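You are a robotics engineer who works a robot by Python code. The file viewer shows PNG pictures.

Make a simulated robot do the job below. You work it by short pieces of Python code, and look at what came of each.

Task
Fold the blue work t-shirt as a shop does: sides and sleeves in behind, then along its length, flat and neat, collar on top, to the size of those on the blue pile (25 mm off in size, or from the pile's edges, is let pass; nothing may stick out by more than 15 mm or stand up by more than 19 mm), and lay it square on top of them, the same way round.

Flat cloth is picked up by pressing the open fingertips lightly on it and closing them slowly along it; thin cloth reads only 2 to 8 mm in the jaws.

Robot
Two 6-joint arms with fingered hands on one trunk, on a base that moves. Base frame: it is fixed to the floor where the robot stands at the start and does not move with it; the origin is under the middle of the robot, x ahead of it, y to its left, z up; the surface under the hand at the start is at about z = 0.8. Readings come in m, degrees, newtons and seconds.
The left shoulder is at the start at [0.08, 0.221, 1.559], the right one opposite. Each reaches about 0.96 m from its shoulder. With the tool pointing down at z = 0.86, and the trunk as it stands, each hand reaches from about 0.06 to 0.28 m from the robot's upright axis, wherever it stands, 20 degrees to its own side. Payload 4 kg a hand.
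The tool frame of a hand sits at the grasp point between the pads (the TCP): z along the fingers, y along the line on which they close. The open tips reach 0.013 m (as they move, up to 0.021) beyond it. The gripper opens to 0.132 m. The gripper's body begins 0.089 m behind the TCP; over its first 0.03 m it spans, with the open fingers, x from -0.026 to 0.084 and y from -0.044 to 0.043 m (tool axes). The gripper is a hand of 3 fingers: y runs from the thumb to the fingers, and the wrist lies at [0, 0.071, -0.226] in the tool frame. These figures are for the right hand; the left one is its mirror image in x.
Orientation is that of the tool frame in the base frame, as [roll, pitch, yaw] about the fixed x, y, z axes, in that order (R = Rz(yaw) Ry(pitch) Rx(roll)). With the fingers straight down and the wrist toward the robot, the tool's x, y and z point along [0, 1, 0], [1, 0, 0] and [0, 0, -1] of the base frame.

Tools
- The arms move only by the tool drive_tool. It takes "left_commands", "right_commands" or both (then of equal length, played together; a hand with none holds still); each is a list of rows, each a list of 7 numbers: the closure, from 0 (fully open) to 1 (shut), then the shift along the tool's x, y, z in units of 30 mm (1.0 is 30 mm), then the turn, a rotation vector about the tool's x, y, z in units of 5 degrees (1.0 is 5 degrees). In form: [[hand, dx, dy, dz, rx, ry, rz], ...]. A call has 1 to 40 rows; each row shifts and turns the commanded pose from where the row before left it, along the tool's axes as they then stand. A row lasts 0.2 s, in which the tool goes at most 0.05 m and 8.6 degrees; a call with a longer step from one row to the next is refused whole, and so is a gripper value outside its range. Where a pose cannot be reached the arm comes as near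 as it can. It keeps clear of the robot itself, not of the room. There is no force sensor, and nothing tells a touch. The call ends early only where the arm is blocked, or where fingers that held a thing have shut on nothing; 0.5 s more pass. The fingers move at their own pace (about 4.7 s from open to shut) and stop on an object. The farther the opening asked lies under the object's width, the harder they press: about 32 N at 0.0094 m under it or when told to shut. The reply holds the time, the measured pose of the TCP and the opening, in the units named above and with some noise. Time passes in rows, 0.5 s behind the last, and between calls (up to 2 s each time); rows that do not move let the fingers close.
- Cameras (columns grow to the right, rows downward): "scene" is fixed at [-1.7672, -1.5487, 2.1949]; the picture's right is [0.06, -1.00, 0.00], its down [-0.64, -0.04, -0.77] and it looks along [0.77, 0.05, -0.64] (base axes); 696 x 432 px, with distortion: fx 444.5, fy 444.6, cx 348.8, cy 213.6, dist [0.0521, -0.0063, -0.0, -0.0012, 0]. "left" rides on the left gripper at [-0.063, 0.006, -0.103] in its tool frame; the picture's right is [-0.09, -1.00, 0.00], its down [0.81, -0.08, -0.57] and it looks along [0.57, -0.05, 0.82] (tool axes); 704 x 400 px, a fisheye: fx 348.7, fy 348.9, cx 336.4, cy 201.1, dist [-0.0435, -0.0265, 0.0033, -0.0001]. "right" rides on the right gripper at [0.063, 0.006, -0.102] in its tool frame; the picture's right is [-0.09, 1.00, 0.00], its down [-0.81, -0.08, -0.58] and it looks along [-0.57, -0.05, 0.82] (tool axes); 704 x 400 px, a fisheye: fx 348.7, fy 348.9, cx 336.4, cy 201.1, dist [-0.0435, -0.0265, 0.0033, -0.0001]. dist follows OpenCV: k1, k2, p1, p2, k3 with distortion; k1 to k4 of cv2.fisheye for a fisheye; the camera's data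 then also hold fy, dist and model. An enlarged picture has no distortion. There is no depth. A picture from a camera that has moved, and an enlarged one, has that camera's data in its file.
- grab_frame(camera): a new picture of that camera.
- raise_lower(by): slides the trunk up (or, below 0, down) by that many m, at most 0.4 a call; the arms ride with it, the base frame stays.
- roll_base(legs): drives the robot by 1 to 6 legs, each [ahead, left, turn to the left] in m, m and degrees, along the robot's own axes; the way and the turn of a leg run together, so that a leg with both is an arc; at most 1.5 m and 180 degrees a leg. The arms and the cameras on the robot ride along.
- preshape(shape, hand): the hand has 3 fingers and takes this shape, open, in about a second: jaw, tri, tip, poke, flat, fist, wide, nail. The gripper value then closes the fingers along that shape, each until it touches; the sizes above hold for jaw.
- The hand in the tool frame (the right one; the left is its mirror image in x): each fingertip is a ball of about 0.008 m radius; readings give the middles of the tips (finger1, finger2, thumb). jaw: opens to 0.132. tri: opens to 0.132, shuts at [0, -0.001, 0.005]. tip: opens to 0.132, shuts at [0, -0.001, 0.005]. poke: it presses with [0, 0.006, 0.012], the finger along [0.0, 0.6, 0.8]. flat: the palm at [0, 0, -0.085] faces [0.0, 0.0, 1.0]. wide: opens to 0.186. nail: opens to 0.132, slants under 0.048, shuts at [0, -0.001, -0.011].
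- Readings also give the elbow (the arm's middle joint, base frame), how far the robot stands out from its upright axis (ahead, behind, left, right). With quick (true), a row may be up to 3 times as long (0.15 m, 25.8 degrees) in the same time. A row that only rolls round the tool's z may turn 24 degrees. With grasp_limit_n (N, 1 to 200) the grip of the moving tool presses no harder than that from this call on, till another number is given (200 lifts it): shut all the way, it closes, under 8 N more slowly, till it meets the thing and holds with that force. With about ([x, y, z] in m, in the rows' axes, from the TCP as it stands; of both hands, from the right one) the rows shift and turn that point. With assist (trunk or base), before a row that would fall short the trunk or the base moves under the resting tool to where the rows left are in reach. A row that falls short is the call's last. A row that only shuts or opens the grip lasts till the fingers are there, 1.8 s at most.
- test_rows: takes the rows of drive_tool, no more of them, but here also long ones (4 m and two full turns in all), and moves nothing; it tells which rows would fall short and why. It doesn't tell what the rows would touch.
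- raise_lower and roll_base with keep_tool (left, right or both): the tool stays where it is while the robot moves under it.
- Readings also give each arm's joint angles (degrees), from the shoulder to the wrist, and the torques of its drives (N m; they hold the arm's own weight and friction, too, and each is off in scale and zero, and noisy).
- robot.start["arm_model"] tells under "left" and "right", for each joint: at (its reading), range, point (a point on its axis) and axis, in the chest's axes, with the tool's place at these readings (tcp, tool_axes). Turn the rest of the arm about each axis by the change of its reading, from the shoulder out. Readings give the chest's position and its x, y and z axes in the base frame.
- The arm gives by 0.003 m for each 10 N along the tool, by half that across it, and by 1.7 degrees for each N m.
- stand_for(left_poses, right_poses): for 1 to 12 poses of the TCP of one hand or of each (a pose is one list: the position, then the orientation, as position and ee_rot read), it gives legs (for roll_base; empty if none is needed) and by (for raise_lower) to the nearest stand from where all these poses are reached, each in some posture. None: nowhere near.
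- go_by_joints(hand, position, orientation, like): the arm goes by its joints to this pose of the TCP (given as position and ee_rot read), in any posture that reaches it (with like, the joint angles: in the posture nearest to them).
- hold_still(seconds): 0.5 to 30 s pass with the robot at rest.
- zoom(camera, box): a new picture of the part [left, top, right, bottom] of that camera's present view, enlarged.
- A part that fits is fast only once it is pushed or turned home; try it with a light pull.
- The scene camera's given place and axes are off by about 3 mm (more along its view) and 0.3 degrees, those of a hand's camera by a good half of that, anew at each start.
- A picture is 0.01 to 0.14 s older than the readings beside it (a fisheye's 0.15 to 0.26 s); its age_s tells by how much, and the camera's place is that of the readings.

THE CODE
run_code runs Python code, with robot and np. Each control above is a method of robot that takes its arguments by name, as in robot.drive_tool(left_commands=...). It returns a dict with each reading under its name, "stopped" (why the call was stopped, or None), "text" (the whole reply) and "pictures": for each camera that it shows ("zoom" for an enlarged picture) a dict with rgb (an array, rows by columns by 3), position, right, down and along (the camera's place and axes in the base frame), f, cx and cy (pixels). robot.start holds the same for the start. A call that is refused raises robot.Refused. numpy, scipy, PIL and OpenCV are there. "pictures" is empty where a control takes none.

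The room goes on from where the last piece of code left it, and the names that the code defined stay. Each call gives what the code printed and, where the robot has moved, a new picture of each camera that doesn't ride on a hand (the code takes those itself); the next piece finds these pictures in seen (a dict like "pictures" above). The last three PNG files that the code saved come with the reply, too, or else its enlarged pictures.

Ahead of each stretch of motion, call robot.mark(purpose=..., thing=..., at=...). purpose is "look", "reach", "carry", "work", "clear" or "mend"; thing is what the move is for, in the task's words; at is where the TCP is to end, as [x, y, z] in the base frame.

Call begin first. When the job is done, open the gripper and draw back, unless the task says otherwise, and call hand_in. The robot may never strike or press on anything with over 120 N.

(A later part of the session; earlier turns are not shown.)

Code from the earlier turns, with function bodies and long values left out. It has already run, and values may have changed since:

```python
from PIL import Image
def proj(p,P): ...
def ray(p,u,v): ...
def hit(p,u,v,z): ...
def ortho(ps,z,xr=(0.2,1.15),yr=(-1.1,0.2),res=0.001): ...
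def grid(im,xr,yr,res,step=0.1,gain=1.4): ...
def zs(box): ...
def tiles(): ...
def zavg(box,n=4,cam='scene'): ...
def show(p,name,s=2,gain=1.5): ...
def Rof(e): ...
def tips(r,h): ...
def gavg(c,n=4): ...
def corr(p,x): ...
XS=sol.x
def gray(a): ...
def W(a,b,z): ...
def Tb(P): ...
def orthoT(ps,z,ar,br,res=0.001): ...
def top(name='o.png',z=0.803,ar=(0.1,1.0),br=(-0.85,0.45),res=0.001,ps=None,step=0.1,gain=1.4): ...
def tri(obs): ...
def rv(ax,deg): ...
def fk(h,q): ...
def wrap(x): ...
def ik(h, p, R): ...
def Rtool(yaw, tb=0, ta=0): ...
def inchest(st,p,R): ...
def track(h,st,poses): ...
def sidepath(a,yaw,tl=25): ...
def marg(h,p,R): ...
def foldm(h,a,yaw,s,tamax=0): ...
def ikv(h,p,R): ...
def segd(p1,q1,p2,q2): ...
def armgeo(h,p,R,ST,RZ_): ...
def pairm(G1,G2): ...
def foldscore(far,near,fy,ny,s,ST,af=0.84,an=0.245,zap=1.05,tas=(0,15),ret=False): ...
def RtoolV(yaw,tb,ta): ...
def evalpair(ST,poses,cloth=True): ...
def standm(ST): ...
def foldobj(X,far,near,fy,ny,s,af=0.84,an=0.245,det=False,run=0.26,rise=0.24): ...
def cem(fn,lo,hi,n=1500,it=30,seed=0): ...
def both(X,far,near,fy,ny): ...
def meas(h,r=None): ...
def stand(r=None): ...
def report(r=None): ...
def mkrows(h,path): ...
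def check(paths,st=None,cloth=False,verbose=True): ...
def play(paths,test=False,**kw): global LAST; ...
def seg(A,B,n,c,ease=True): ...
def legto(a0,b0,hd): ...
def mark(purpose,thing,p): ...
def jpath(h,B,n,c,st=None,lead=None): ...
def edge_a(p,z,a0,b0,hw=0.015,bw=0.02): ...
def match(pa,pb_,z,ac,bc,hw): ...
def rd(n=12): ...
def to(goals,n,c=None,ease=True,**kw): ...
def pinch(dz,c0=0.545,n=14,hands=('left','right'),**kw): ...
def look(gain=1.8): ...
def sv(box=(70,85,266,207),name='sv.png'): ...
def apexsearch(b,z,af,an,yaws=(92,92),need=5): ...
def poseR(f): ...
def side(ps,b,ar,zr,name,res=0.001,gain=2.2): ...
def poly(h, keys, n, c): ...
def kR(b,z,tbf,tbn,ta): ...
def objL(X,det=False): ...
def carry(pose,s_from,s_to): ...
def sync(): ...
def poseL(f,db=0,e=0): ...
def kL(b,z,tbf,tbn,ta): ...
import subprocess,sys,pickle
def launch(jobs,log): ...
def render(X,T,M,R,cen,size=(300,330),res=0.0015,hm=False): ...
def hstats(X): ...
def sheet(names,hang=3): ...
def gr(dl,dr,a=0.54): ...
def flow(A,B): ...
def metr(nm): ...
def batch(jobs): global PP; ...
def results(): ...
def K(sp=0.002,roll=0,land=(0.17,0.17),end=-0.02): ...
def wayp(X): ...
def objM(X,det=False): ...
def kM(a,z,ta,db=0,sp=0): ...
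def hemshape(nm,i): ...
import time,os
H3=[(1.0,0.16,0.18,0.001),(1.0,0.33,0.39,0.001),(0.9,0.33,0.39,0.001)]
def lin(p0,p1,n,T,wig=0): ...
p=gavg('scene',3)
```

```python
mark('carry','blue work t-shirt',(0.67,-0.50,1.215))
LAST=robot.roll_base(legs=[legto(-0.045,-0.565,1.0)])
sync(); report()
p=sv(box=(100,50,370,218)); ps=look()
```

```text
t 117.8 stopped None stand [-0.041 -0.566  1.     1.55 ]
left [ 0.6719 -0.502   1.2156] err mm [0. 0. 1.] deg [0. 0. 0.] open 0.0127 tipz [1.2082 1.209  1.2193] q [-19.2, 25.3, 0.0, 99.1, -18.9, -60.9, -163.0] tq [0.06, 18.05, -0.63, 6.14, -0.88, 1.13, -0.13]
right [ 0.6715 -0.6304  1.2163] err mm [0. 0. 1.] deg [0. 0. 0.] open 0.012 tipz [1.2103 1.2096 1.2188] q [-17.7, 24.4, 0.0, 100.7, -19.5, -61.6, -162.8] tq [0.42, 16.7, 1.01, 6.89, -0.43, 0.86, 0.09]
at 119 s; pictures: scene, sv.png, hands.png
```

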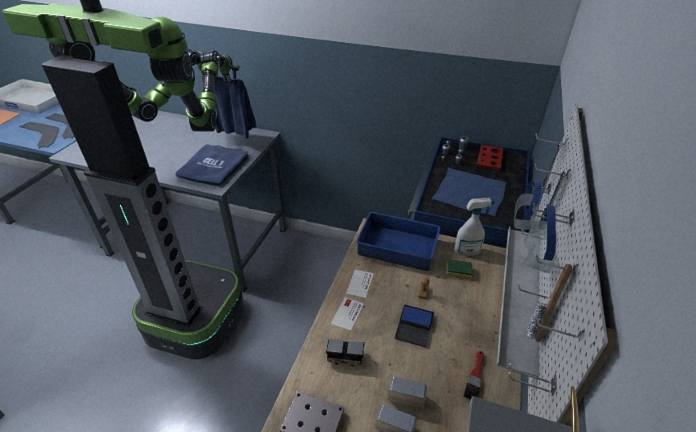

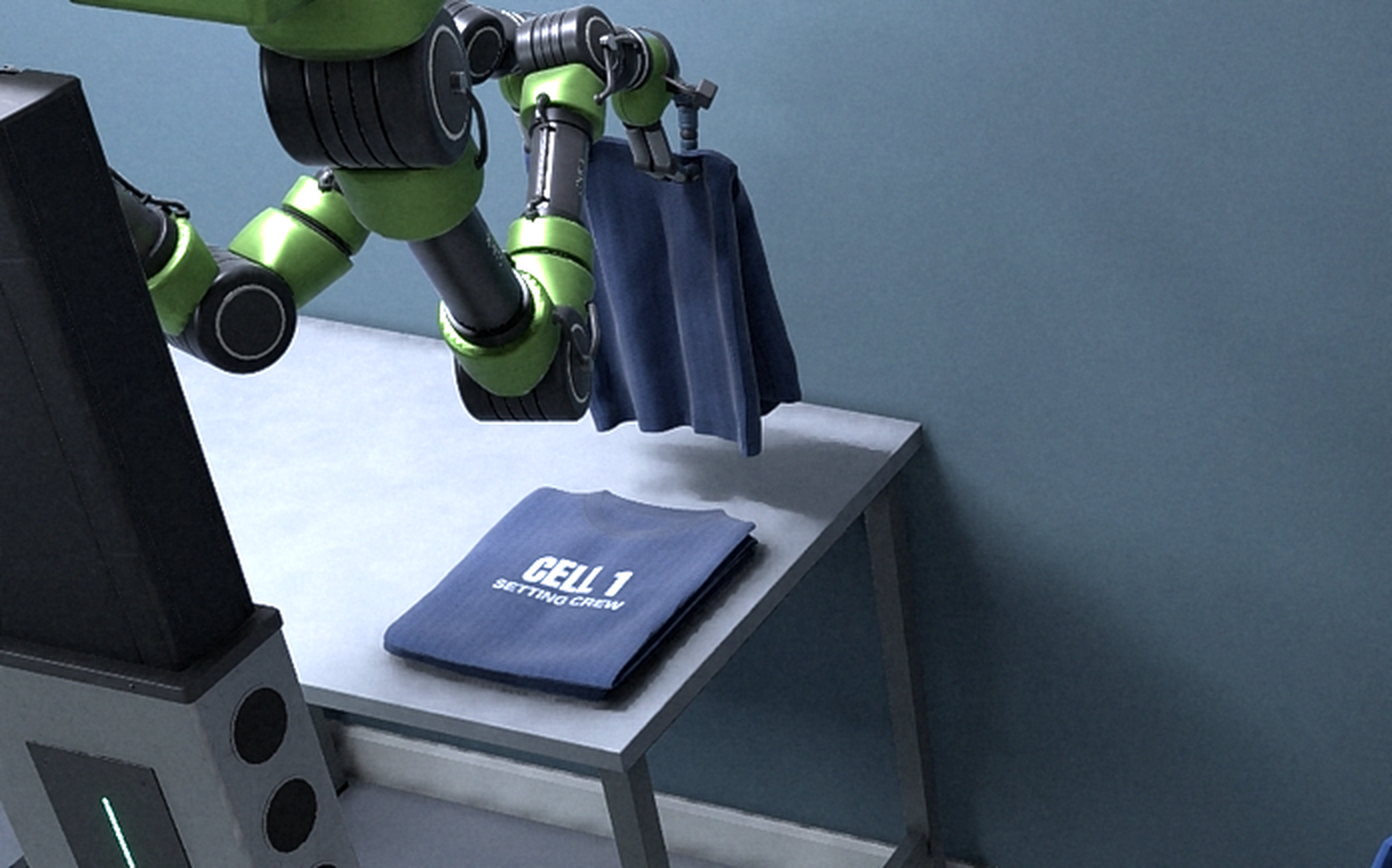

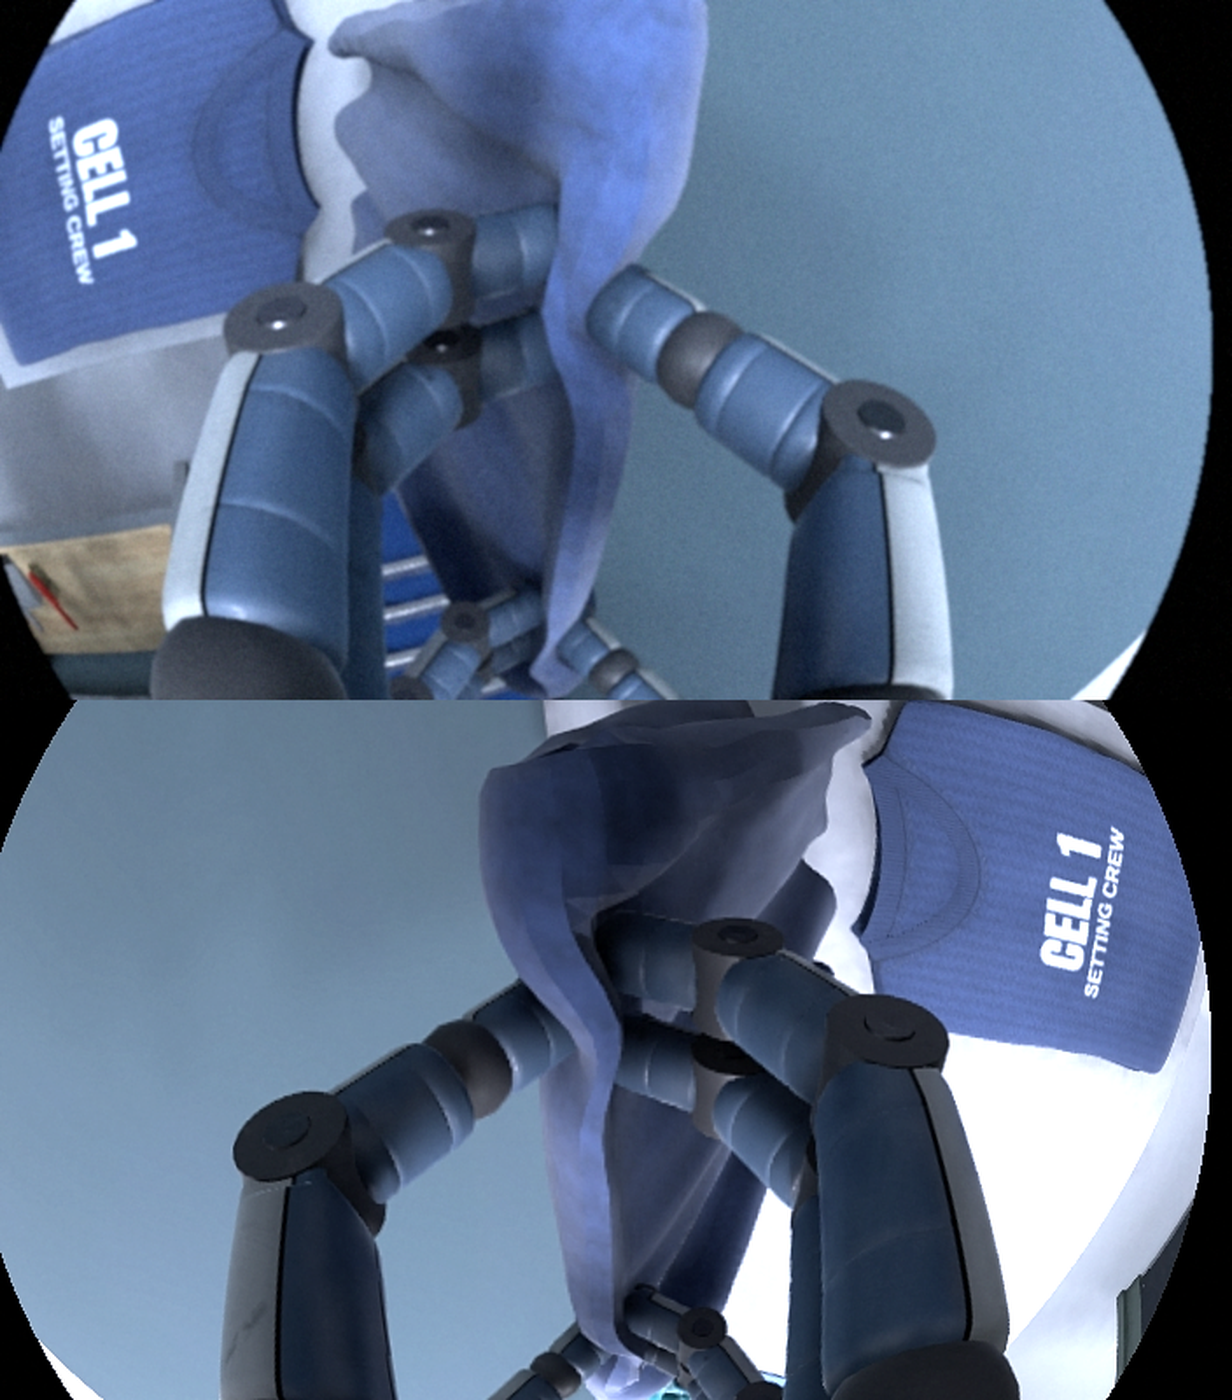

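```python
ar,br=(0.2,0.72),(-0.78,-0.34)
ps={h:gavg(h,4) for h in ('left','right')}
ims=[grid(orthoT([ps[h]],0.834,ar,br,0.0007),ar,br,0.0007,0.05,1.8) for h in ps]
sc=[corr(zavg([160,130,276,202],4),XS)]
ims.append(grid(orthoT(sc,0.834,ar,br,0.0007),ar,br,0.0007,0.05,1.6))
Image.fromarray(np.hstack([np.array(i) for i in ims])).save('o.png')
PILE0=dict(ps,scene=sc[0])
```

```text
at 119 s; pictures: o.png
```

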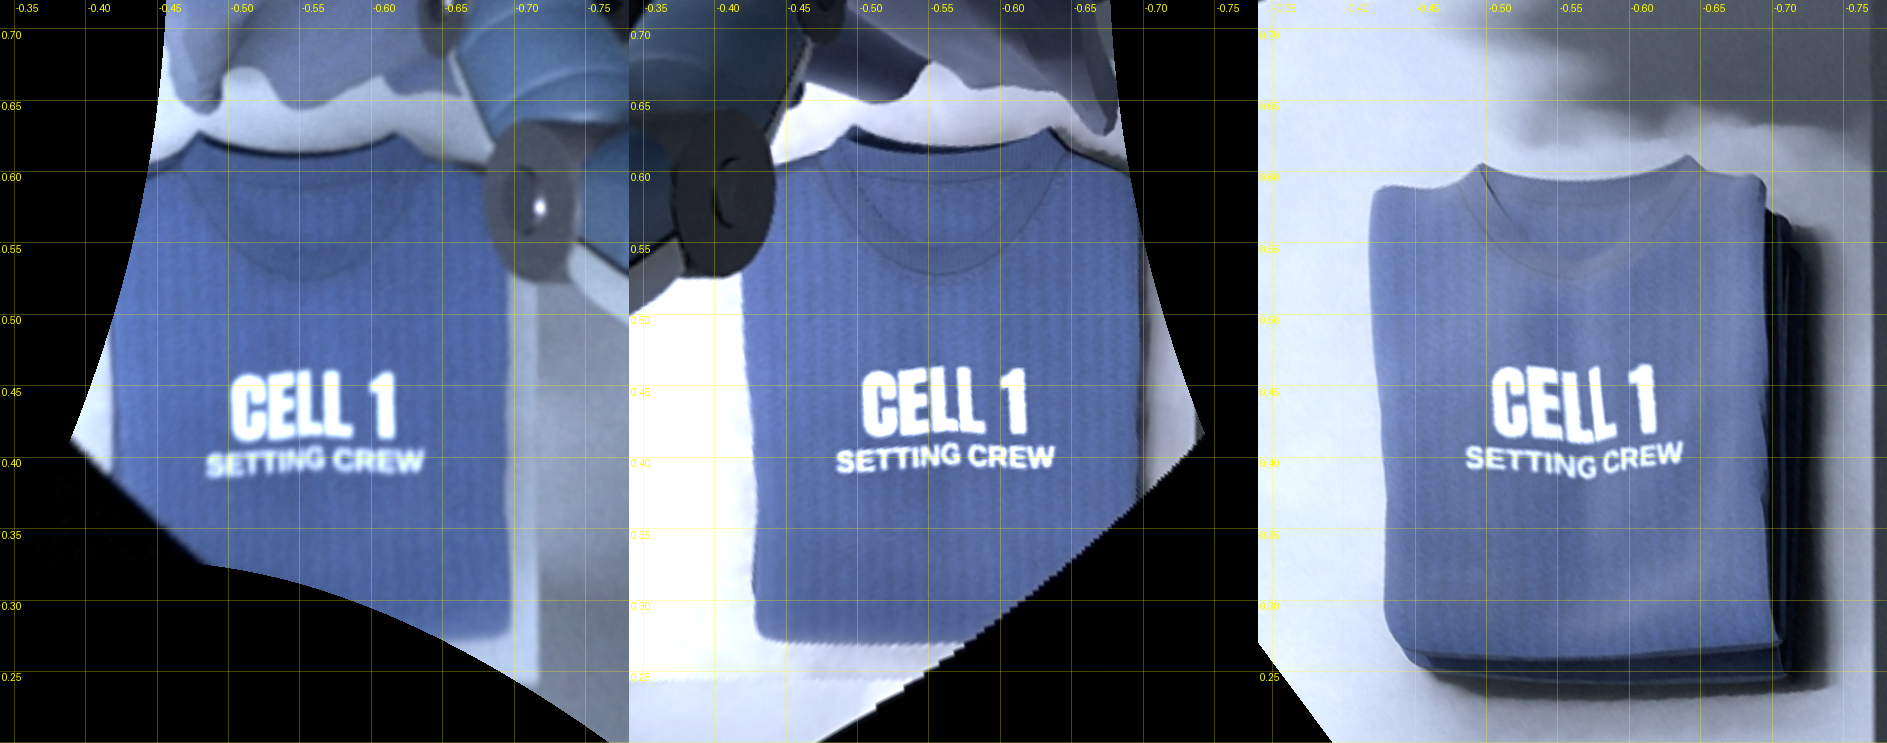

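```python
src=open('mycloth.py').read()
old=src[src.index("        pen=s.t/2-(X[:,2]+dt*V[:,2]); m=pen>0"):src.index("        for ids,tgt in s.pins: V[ids]")]
new='''        if s.ground is None:
            pen=s.t/2-(X[:,2]+dt*V[:,2]); m=pen>0
            J=pen[m]/dt; V[m,2]+=J; vl=np.hypot(V[m,0],V[m,1])+1e-9; V[m,:2]*=np.maximum(0,1-s.mu_t*J/vl)[:,None]
        else:
            pen=s.t/2-0.031-(X[:,2]+dt*V[:,2]); m=pen>0
            J=pen[m]/dt; V[m,2]+=J; vl=np.hypot(V[m,0],V[m,1])+1e-9; V[m,:2]*=np.maximum(0,1-0.35*J/vl)[:,None]
            Y=X+dt*V; r=0.014; qa=np.maximum(Y[:,0]-(s.ground-r),0); qz=np.maximum(Y[:,2]+r,0); L=np.hypot(qa,qz)+1e-9
            pen=r+s.t/2-L; m=(pen>0)&(L>1e-6); nn=np.stack([qa[m]/L[m],0*L[m],qz[m]/L[m]],1)
            J=np.minimum(pen[m]/dt,2.0); Vm=V[m]+J[:,None]*nn; vn=(Vm*nn).sum(1,keepdims=True)*nn; vt=Vm-vn; vl=np.linalg.norm(vt,axis=1)+1e-9
            V[m]=vn+vt*np.maximum(0,1-s.mu_t*J/vl)[:,None]
'''
src=src.replace(old,new).replace("if ik==3 and len(c)>4: C.mu_t=c[4]","if ik==3 and len(c)>4: C.mu_t=c[4]\n        if ik==3 and len(c)>5: C.ground=c[5]")
open('mycloth.py','w').write(src)
def hemw(nm):
    D=pickle.load(open(nm+'.pkl','rb')); M=D['M']; m=M[:,0]<0.22
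    return [round(float(np.ptp(D['snaps'][k][m,1])),3) for k in (3,-1)]
for nm in ['m0','m1','m2','m3','m4','m5','n0pl','n1pl','n2pl']: print(nm,hemw(nm))
```

```text
m0 [0.255, 0.277]
m1 [0.263, 0.291]
m2 [0.223, 0.248]
m3 [0.24, 0.279]
m4 [0.219, 0.256]
m5 [0.194, 0.24]
n0pl [0.255, 0.277]
n1pl [0.24, 0.279]
n2pl [0.216, 0.264]
at 119 s; pictures: none, as the robot has not moved
```

```python
mats={'5':((0.012,30,0.3,0.6,0.6,0.822),[(0.53,0.026),(0.53,-0.074)]),'4':((0.01,60,0.3,0.6,0.6,0.822),[(0.53,0.031),(0.53,-0.079)]),'2':((0.009,0,0.3,0.6,0.6,0.822),gr(0.075,0.065,0.53))}
E=0.001
V={'A':[(0.5,0.31,0.335,E),(1.0,0.14,0.175,E),(1.0,-0.025,0.015,E)],
   'B':[(0.5,0.345,0.33,E),(1.0,0.15,0.175,E),(1.0,-0.025,0.015,E)],
   'C':[(0.7,0.385,0.31,E),(1.1,0.16,0.18,E),(1.0,-0.025,0.015,E)],
   'D':[(0.9,0.44,0.31,E),(1.3,0.17,0.18,E),(1.0,-0.025,0.015,E)]}
jobs=[('p%s%s'%(m,k),c,g,H3+v) for m,(c,g) in mats.items() for k,v in V.items()]
batch(jobs); time.sleep(110); print(open('l1.txt').read())
```

```text
p5A 23.253530502319336
p5C 27.587842226028442
p4A 28.54923701286316
p4C 28.85439443588257
at 119 s; pictures: none, as the robot has not moved
```

```python
results()
for j in JOBS: print(j[0],hemw(j[0]))
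sheet(['p5A','p5B','p5C','p5D'])
```

```text
p5A      flare top L -13 R  16 | bottom L -32 R   1 | len 0.349 | h [18. 35. 39. 42.]
p5B      flare top L   1 R  17 | bottom L  -1 R   1 | len 0.350 | h [16. 24. 27. 28.]
p5C      flare top L  -3 R  10 | bottom L  -4 R  -1 | len 0.351 | h [17. 27. 31. 33.]
p5D      flare top L   4 R  14 | bottom L  -4 R   5 | len 0.344 | h [16. 25. 29. 32.]
p4A      flare top L  -0 R  -1 | bottom L  -1 R   2 | len 0.346 | h [18. 27. 34. 35.]
p4B      flare top L   0 R  15 | bottom L   1 R   5 | len 0.348 | h [16. 24. 32. 41.]
p4C      flare top L   0 R  32 | bottom L   1 R  13 | len 0.346 | h [14. 23. 31. 37.]
p4D      flare top L  -2 R   4 | bottom L   6 R  18 | len 0.347 | h [16. 23. 26. 28.]
p2A      flare top L   2 R  -1 | bottom L  -1 R   2 | len 0.346 | h [18. 28. 36. 39.]
p2B      flare top L  11 R   1 | bottom L  14 R   2 | len 0.339 | h [16. 24. 29. 34.]
p2C      flare top L  -1 R   0 | bottom L  12 R  15 | len 0.342 | h [16. 25. 28. 30.]
p2D      flare top L  -2 R   3 | bottom L  11 R  -2 | len 0.346 | h [15. 24. 28. 36.]
p5A [0.194, 0.191]
p5B [0.194, 0.25]
p5C [0.194, 0.228]
p5D [0.194, 0.246]
p4A [0.219, 0.243]
p4B [0.219, 0.276]
p4C [0.219, 0.289]
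p4D [0.219, 0.299]
p2A [0.216, 0.226]
p2B [0.216, 0.289]
p2C [0.216, 0.301]
p2D [0.216, 0.277]
p5A start (array([ 6. , 10. , 12.4, 12.5]), (np.float32(0.69), np.float32(0.275))) end (array([18.5, 34.9, 38.8, 41.9]), (np.float32(0.349), np.float32(0.278)))
p5B start (array([ 6. , 10. , 12.4, 12.5]), (np.float32(0.69), np.float32(0.275))) end (array([15.7, 23.6, 26.8, 28.4]), (np.float32(0.35), np.float32(0.293)))
p5C start (array([ 6. , 10. , 12.4, 12.5]), (np.float32(0.69), np.float32(0.275))) end (array([16.7, 27.3, 31.3, 32.8]), (np.float32(0.351), np.float32(0.282)))
p5D start (array([ 6. , 10. , 12.4, 12.5]), (np.float32(0.69), np.float32(0.275))) end (array([15.6, 25.3, 28.7, 31.7]), (np.float32(0.344), np.float32(0.293)))
at 119 s; pictures: sim.png
```

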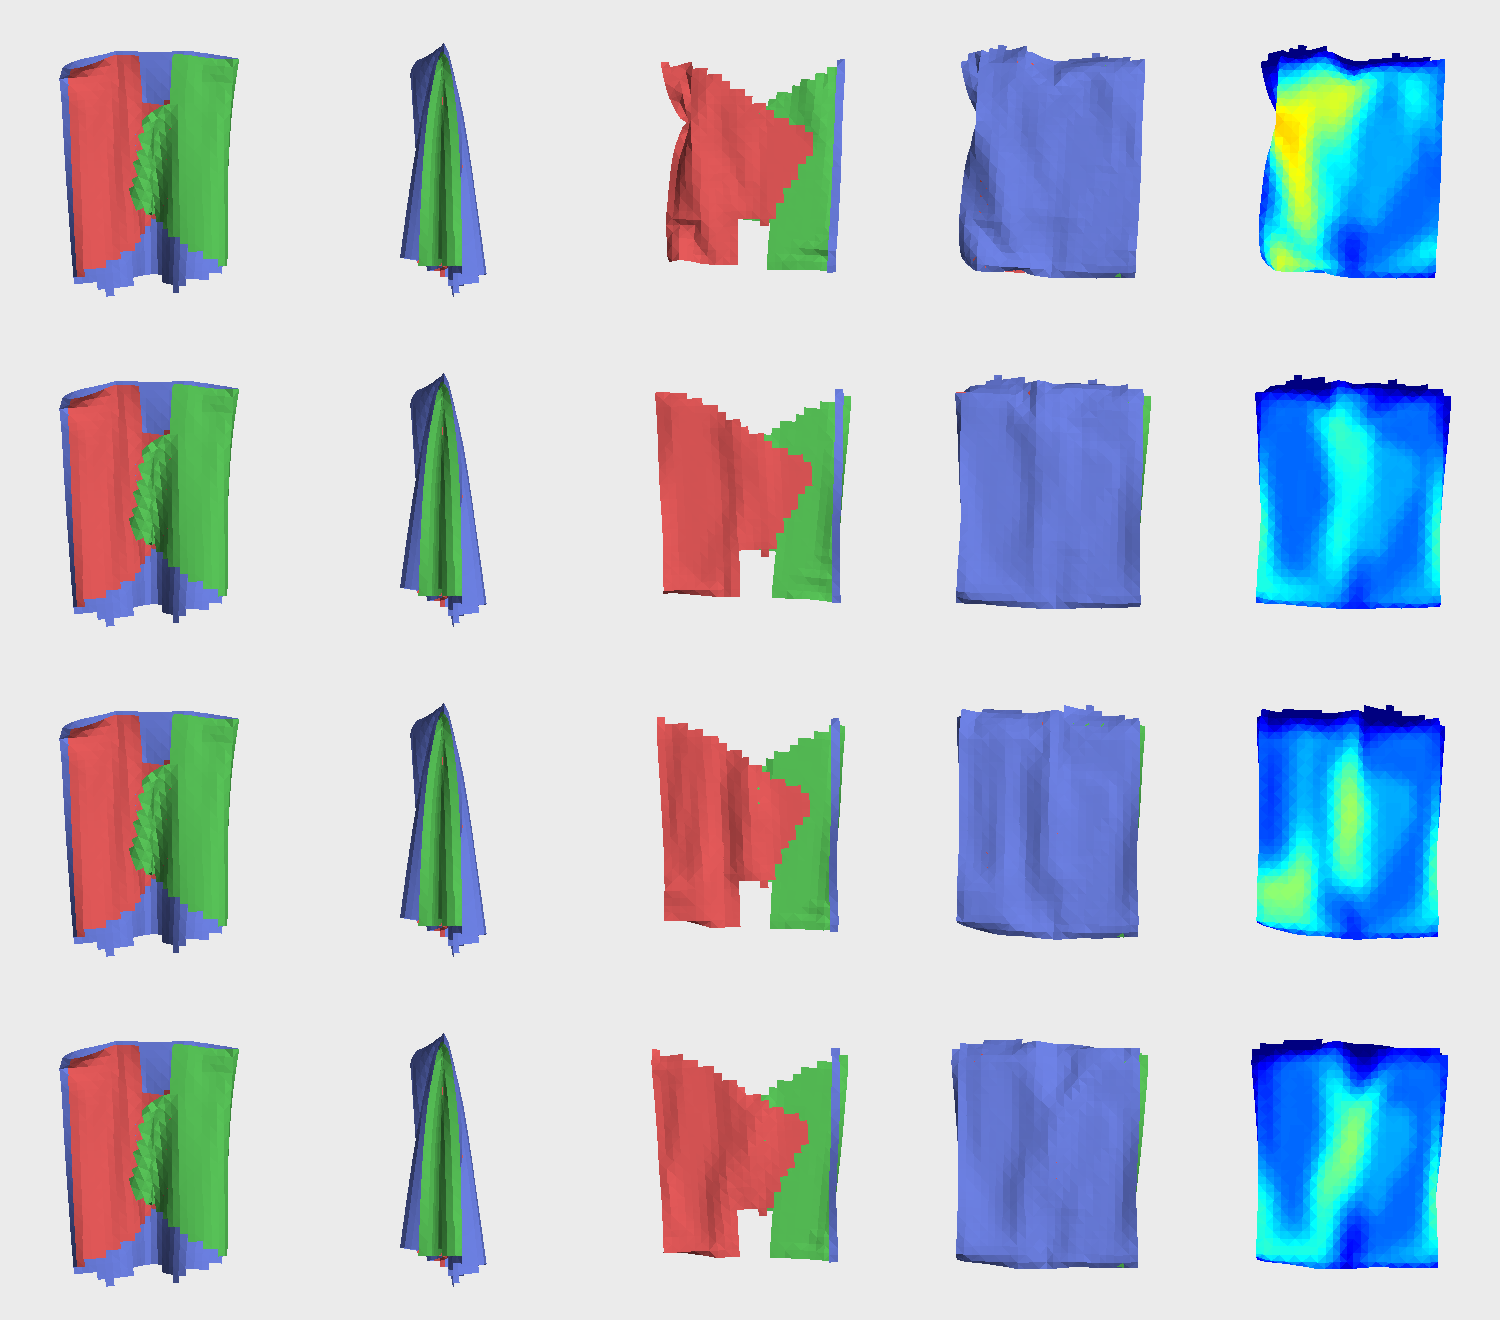

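```python
BL,BR=-0.500,-0.6285
keys=[kM(0.668,1.16,25),kM(0.64,1.133,24),kM(0.465,1.012,22),kM(0.35,0.915,26),kM(0.292,0.868,30)]
P={h:poly(h,[k[h] for k in keys],22,1.0) for h in ('left','right')}
m,G=check(P); r=play(P,test=True)
for x in P['left']: print(x[0].round(3))
```

```text
margin [6. 6. 6. 6. 6. 6. 6. 6. 6. 6. 6. 6. 6. 6. 6. 6. 6. 6. 6. 6. 6. 6.]
left jm [10. 11. 12. 13. 14. 15. 16. 18. 21. 24. 27. 31. 37. 39. 38. 38. 39. 41. 42. 41. 41. 41.] 
  q_end [-63. -25.   0.  92. -80. -57. -75.]
right jm [10. 11. 12. 13. 14. 15. 17. 19. 21. 25. 28. 32. 38. 38. 39. 39. 40. 42. 41. 41. 40. 40.] 
  q_end [-63. -26.   0.  93. -79. -60. -75.]
every row is in reach
left fingertips at the last pose, as now bent (base frame): [[0.15, -0.545, 0.861], [0.146, -0.569, 0.862], [0.161, -0.56, 0.872]]
right fingertips at the last pose, as now bent (base frame): [[0.112, -0.691, 0.861], [0.118, -0.668, 0.861], [0.129, -0.684, 0.872]]
[ 0.671 -0.502  1.203]
[ 0.67  -0.501  1.188]
[ 0.669 -0.5    1.17 ]
[ 0.66  -0.5    1.152]
[ 0.642 -0.5    1.135]
[ 0.621 -0.5    1.12 ]
[ 0.599 -0.5    1.104]
[ 0.575 -0.5    1.088]
[ 0.55  -0.5    1.071]
[ 0.524 -0.5    1.053]
[ 0.498 -0.5    1.035]
[ 0.473 -0.5    1.017]
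[ 0.448 -0.5    0.998]
[ 0.425 -0.5    0.979]
[ 0.403 -0.5    0.96 ]
[ 0.382 -0.5    0.942]
[ 0.362 -0.5    0.925]
[ 0.344 -0.5    0.91 ]
[ 0.327 -0.5    0.896]
[ 0.313 -0.5    0.885]
[ 0.301 -0.5    0.875]
[ 0.292 -0.5    0.868]
at 119 s; pictures: scene
```

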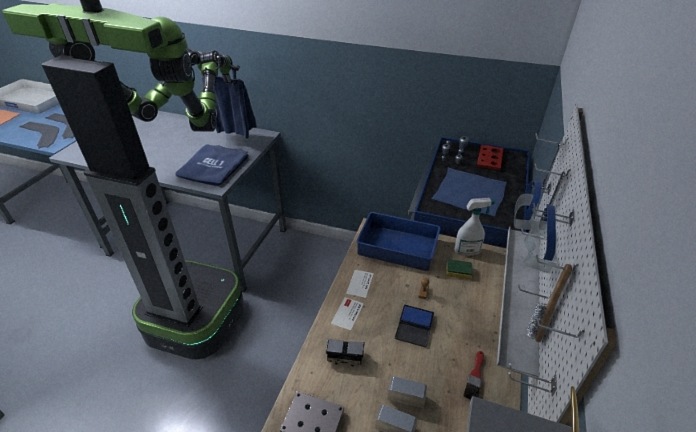

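```python
mark('carry','blue work t-shirt',(0.292,-0.50,0.868))
r=play({h:P[h][:12] for h in P})
p=sv(box=(130,80,300,186)); ps=look()
```

```text
t 122.5 stopped None stand [-0.041 -0.566  1.     1.55 ]
left [ 0.4728 -0.4994  1.0176] err mm [0.2 0.6 0.3] deg [-0.2 -0.1 -0.1] open 0.0127 tipz [1.0106 1.0115 1.0209] q [-29.0, -8.4, 0.0, 109.2, -34.3, -46.9, -141.0] tq [-0.54, 5.94, -0.55, 7.12, -0.99, 0.68, -0.16]
right [ 0.4737 -0.6272  1.0179] err mm [0.8 1.3 0.4] deg [ 0.1 -0.  -0. ] open 0.012 tipz [1.0124 1.0116 1.0198] q [-28.6, -8.8, 0.0, 109.6, -35.9, -48.1, -139.3] tq [-0.3, 5.96, 0.49, 6.97, -0.61, 0.44, -0.07]
at 123 s; pictures: scene, sv.png, hands.png
```

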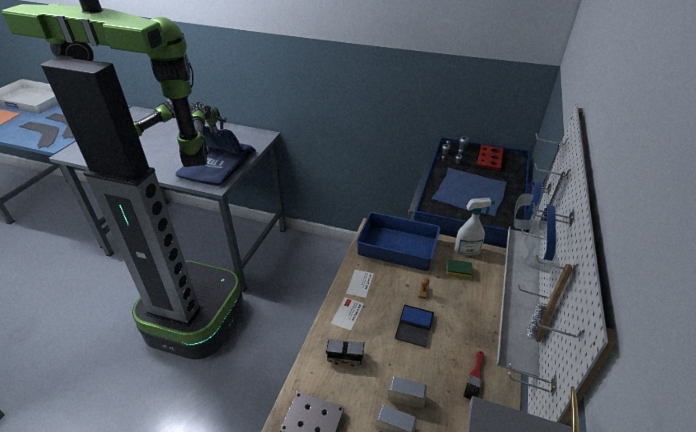

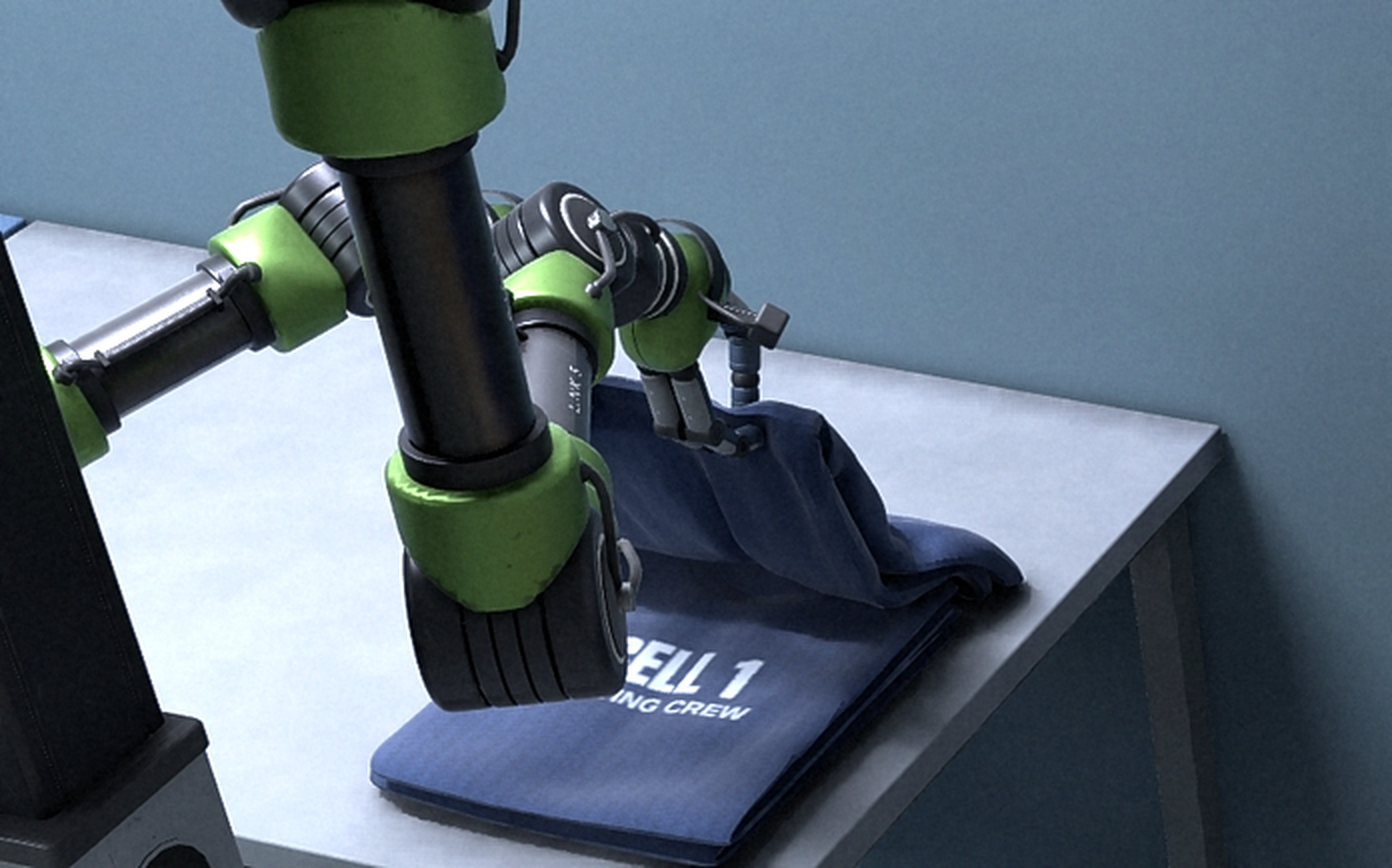

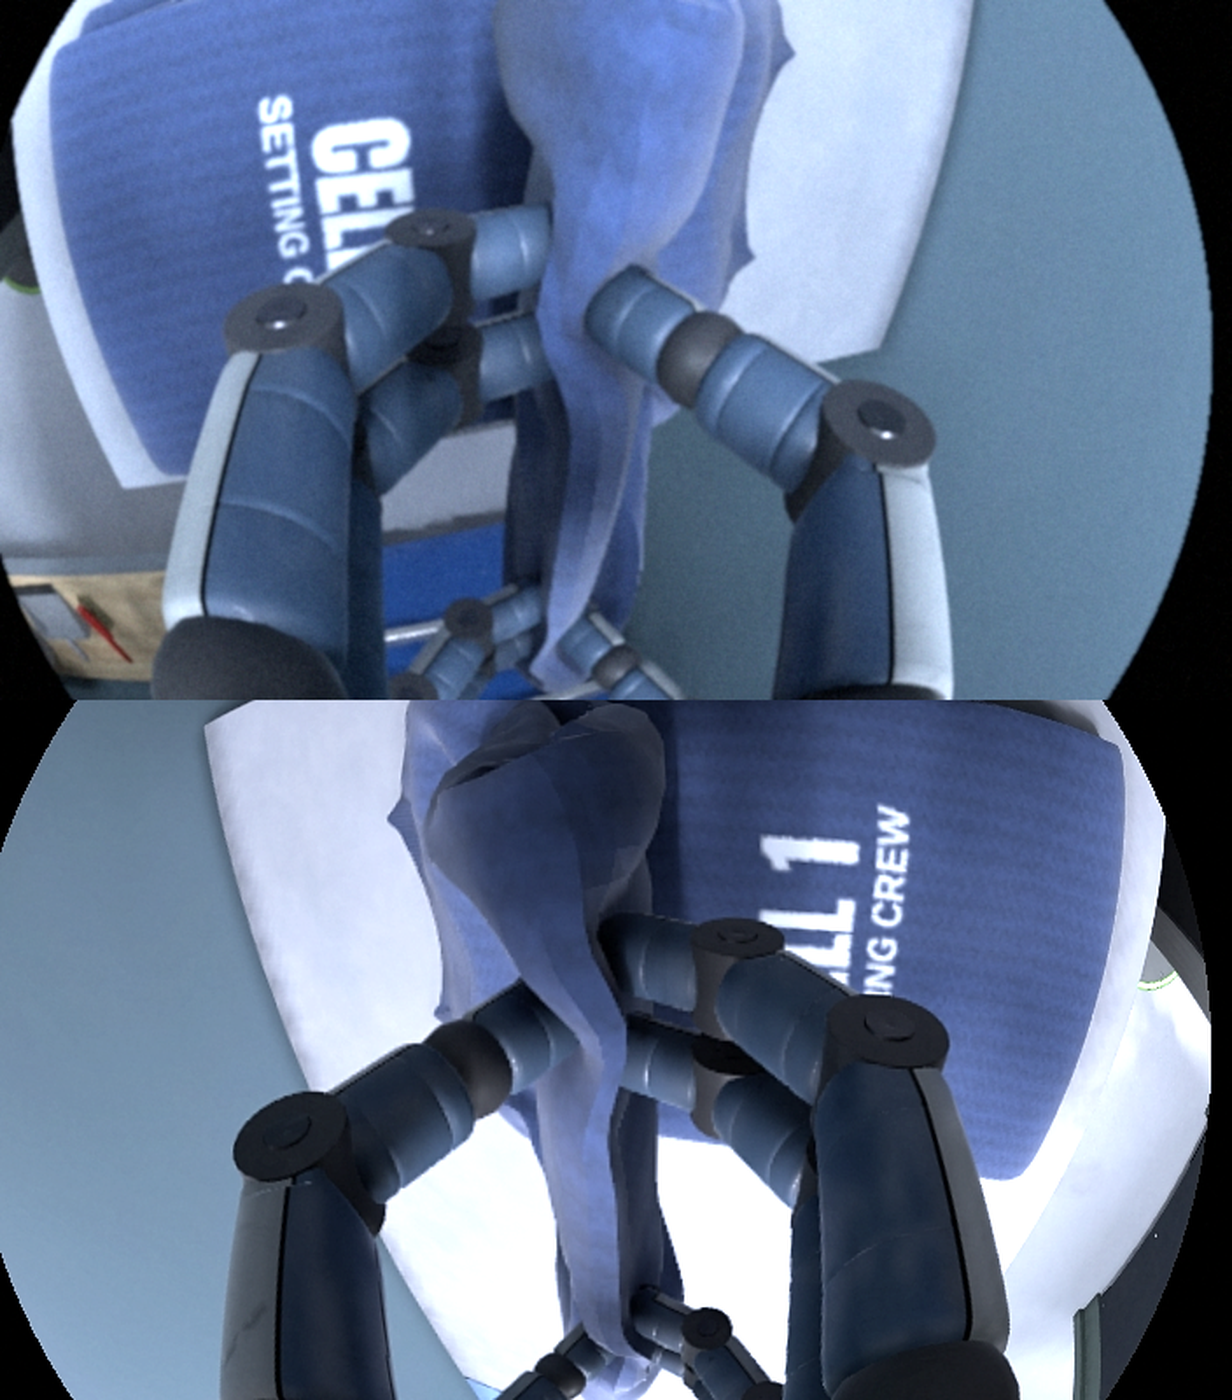

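```python
p=sv(box=(190,115,270,165))
ar,br=(0.2,0.76),(-0.78,-0.34)
ims=[grid(orthoT([ps[h]],0.83,ar,br,0.0007),ar,br,0.0007,0.05,1.8) for h in ps]
Image.fromarray(np.hstack([np.array(i) for i in ims])).save('o.png')
```

```text
at 123 s; pictures: sv.png, o.png
```

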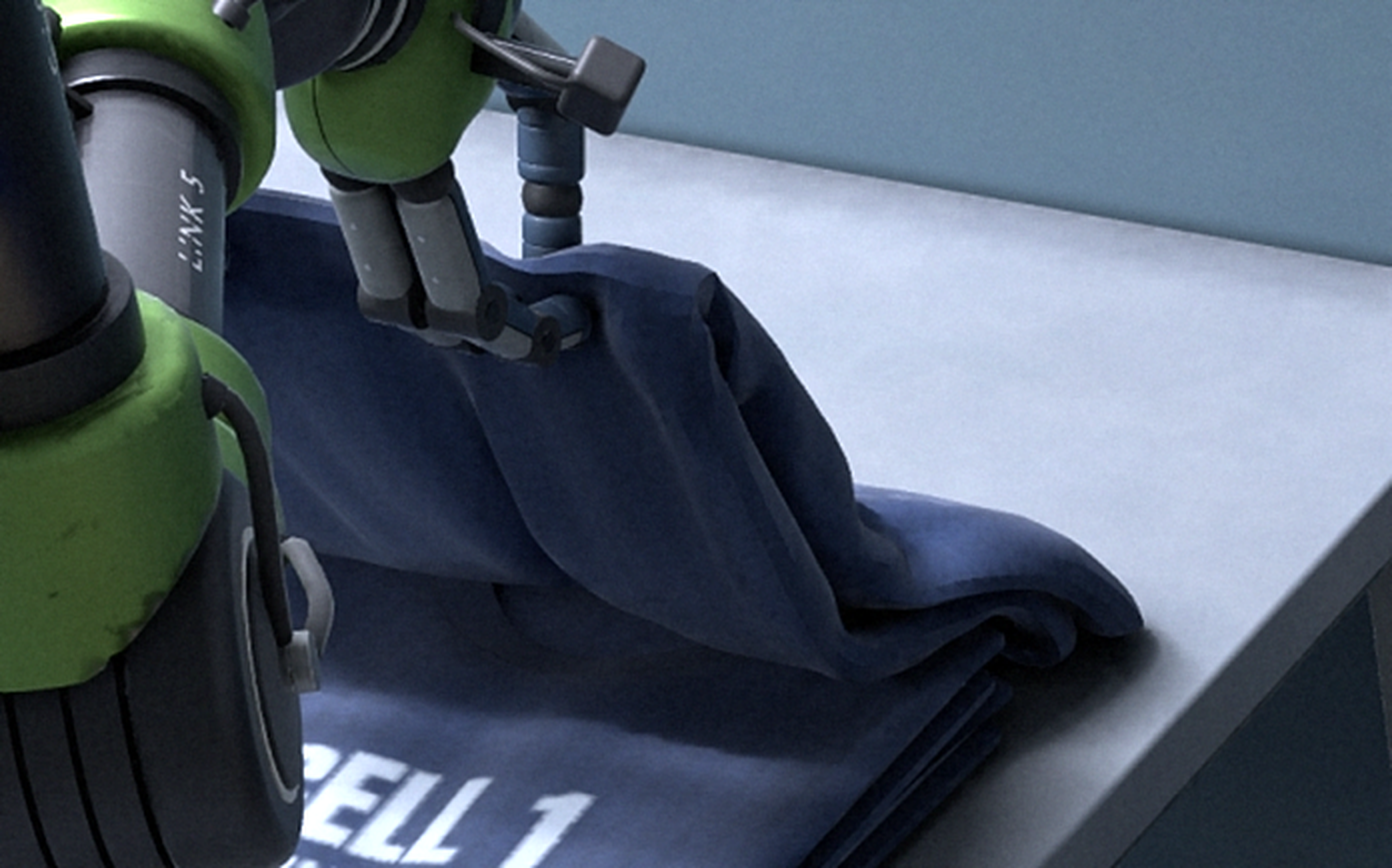

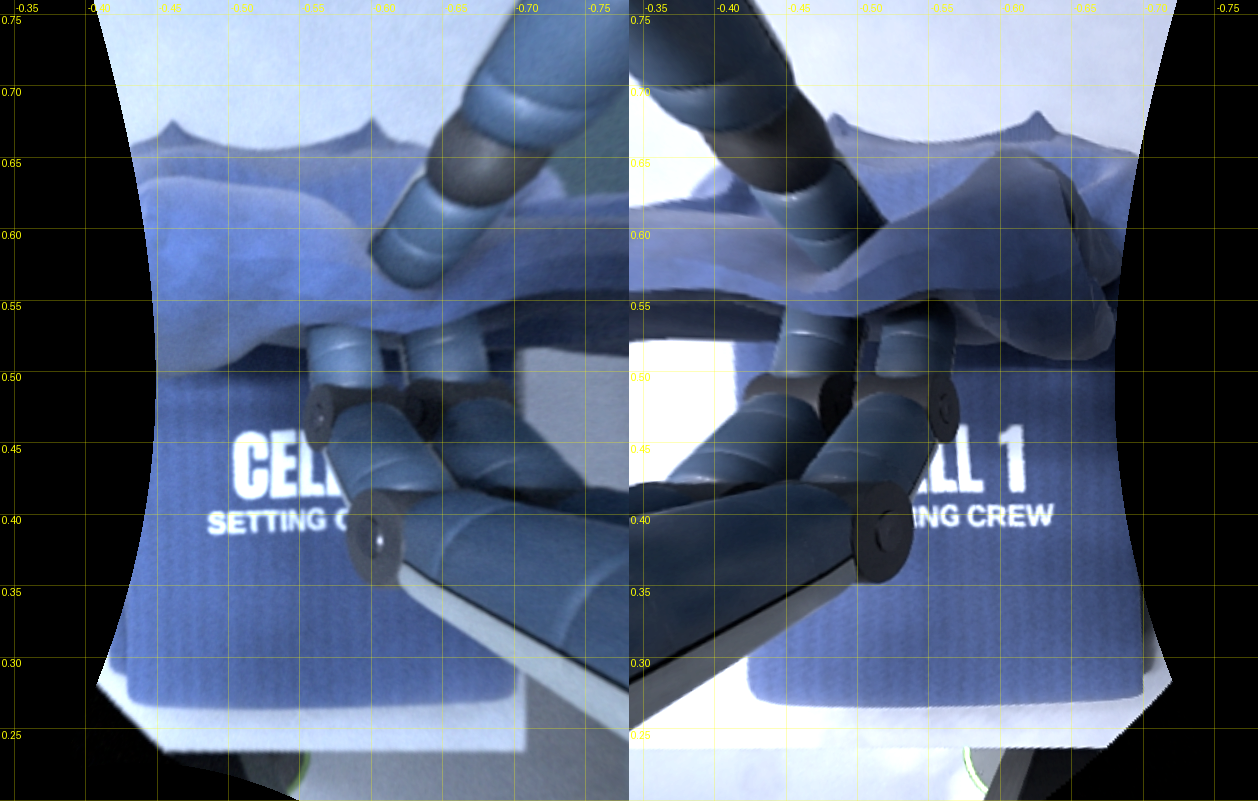

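```python
keys=[kM(0.40,0.968,24),kM(0.34,0.915,27),kM(0.303,0.880,30)]
P={h:poly(h,[k[h] for k in keys],11,1.0) for h in ('left','right')}
m,G=check(P); r=play(P)
p=sv(box=(160,110,280,185)); ps=look()
```

```text
margin [6. 6. 6. 6. 6. 6. 6. 6. 6. 6. 6.]
left jm [34. 37. 38. 38. 39. 39. 40. 42. 41. 41. 41.] 
  q_end [-60. -25.   0.  95. -79. -55. -79.]
right jm [35. 37. 37. 38. 39. 40. 42. 41. 41. 40. 40.] 
  q_end [-60. -26.   0.  95. -79. -57. -78.]
t 126.2 stopped None stand [-0.041 -0.566  1.     1.55 ]
left [ 0.3032 -0.4994  0.8805] err mm [0.2 0.6 0.5] deg [-0.1 -0.1  0.3] open 0.0127 tipz [0.8725 0.8735 0.8848] q [-59.0, -25.3, 0.0, 94.9, -79.6, -54.3, -78.6] tq [0.23, 0.0, -0.66, 5.31, -1.17, -0.07, -0.1]
right [ 0.3032 -0.6271  0.881 ] err mm [0.2 1.4 1. ] deg [ 0.3  0.2 -0.1] open 0.012 tipz [0.8745 0.8739 0.884 ] q [-59.8, -25.2, 0.0, 95.1, -78.5, -56.8, -78.4] tq [0.24, -0.65, 0.61, 5.5, -0.85, -0.24, 0.05]
at 126 s; pictures: scene, sv.png, hands.png
```

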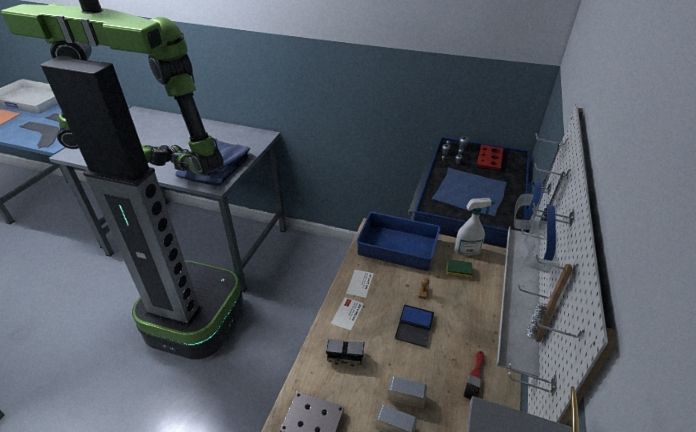

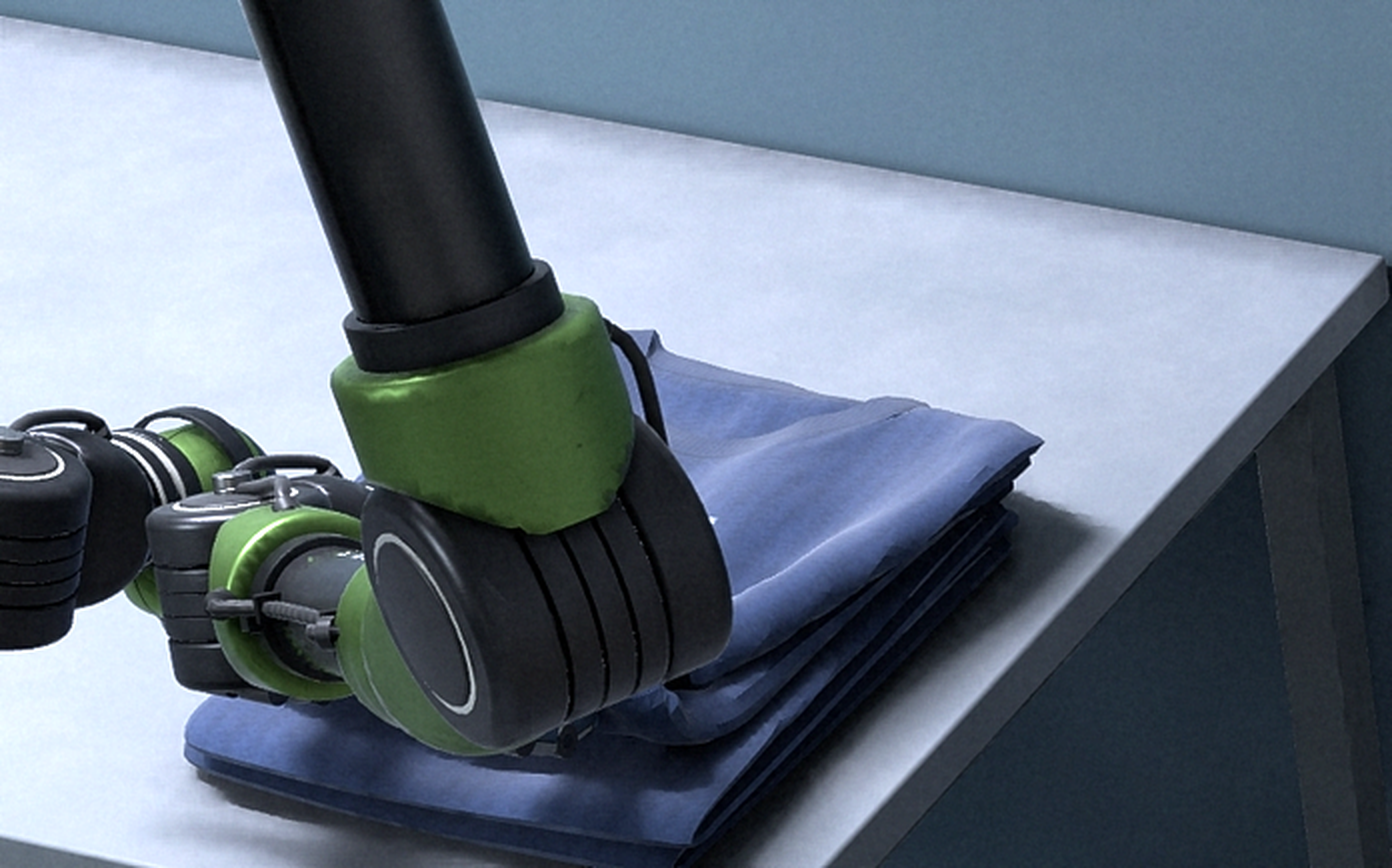

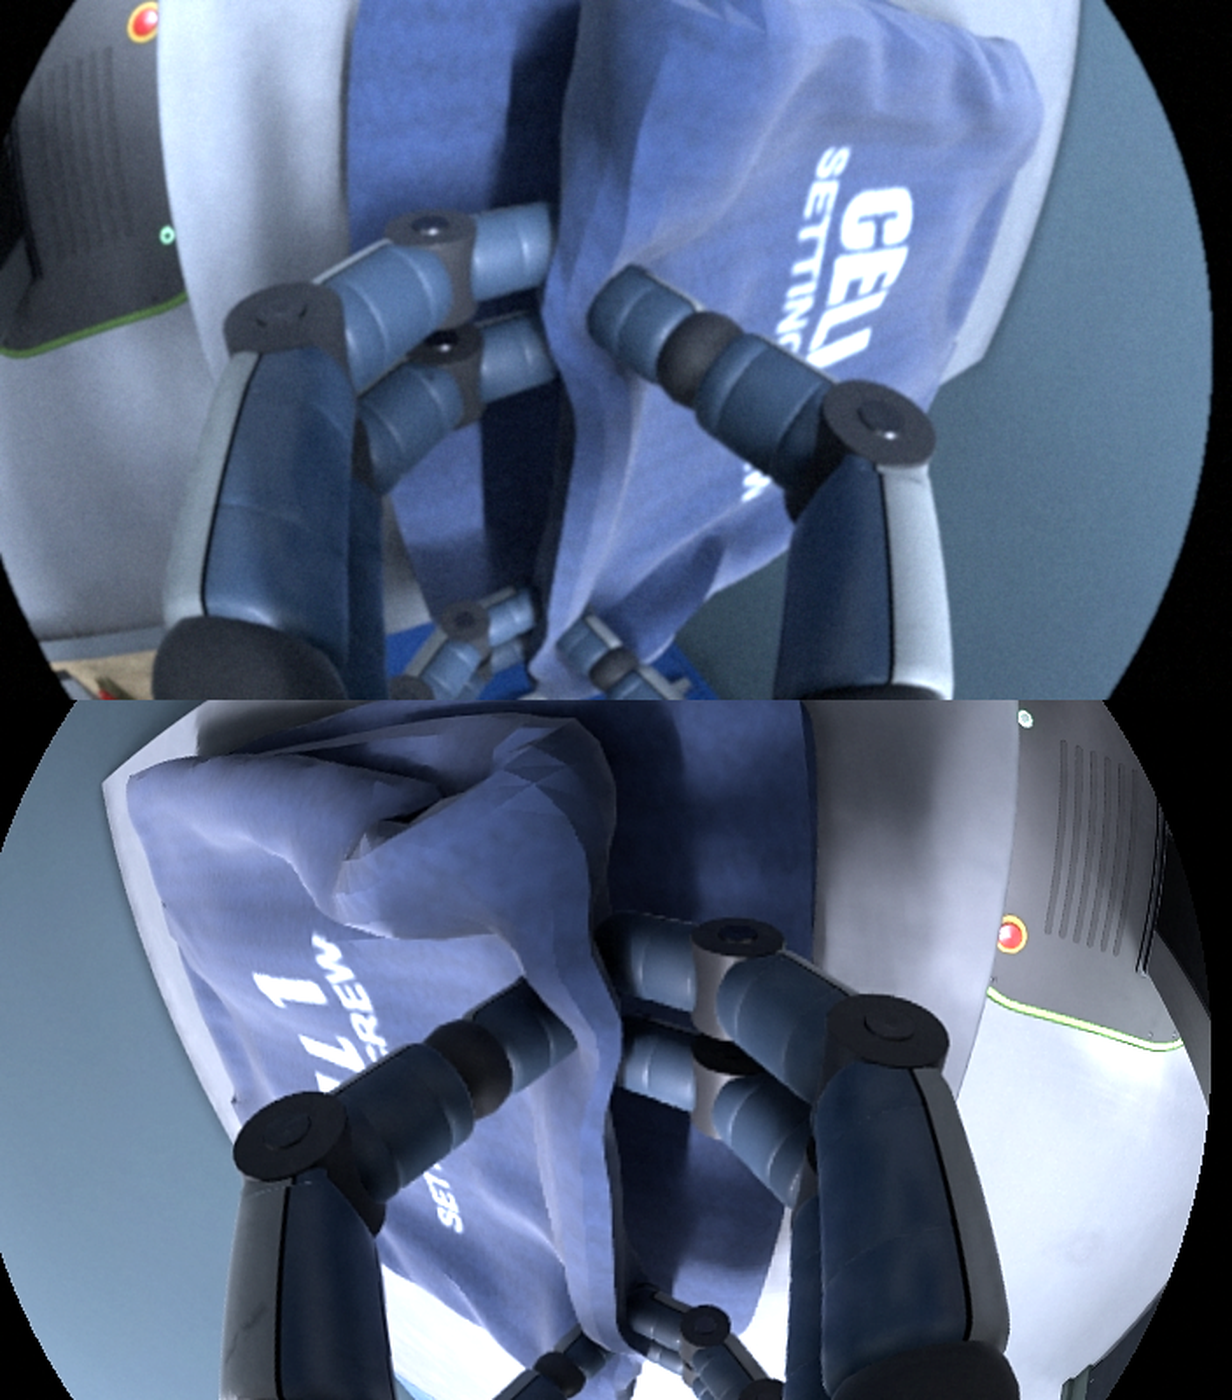

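```python
ar,br=(0.2,0.72),(-0.78,-0.34)
ps={h:gavg(h,4) for h in ('left','right')}
sc=corr(zavg([160,120,276,192],4),XS)
ims=[grid(orthoT([ps[h]],0.855,ar,br,0.0007),ar,br,0.0007,0.05,1.8) for h in ps]
ims.append(grid(orthoT([sc],0.853,ar,br,0.0007),ar,br,0.0007,0.05,1.6))
Image.fromarray(np.hstack([np.array(i) for i in ims])).save('o.png')
ims=[grid(orthoT([ps[h]],0.832,ar,br,0.0007),ar,br,0.0007,0.05,1.8) for h in ps]
ims.append(grid(orthoT([sc],0.834,ar,br,0.0007),ar,br,0.0007,0.05,1.6))
Image.fromarray(np.hstack([np.array(i) for i in ims])).save('o2.png')
p=corr(zavg([195,135,260,190],6),XS); show(p,'sv.png',2,2.2)
```

```text
at 126 s; pictures: o.png, o2.png, sv.png
```

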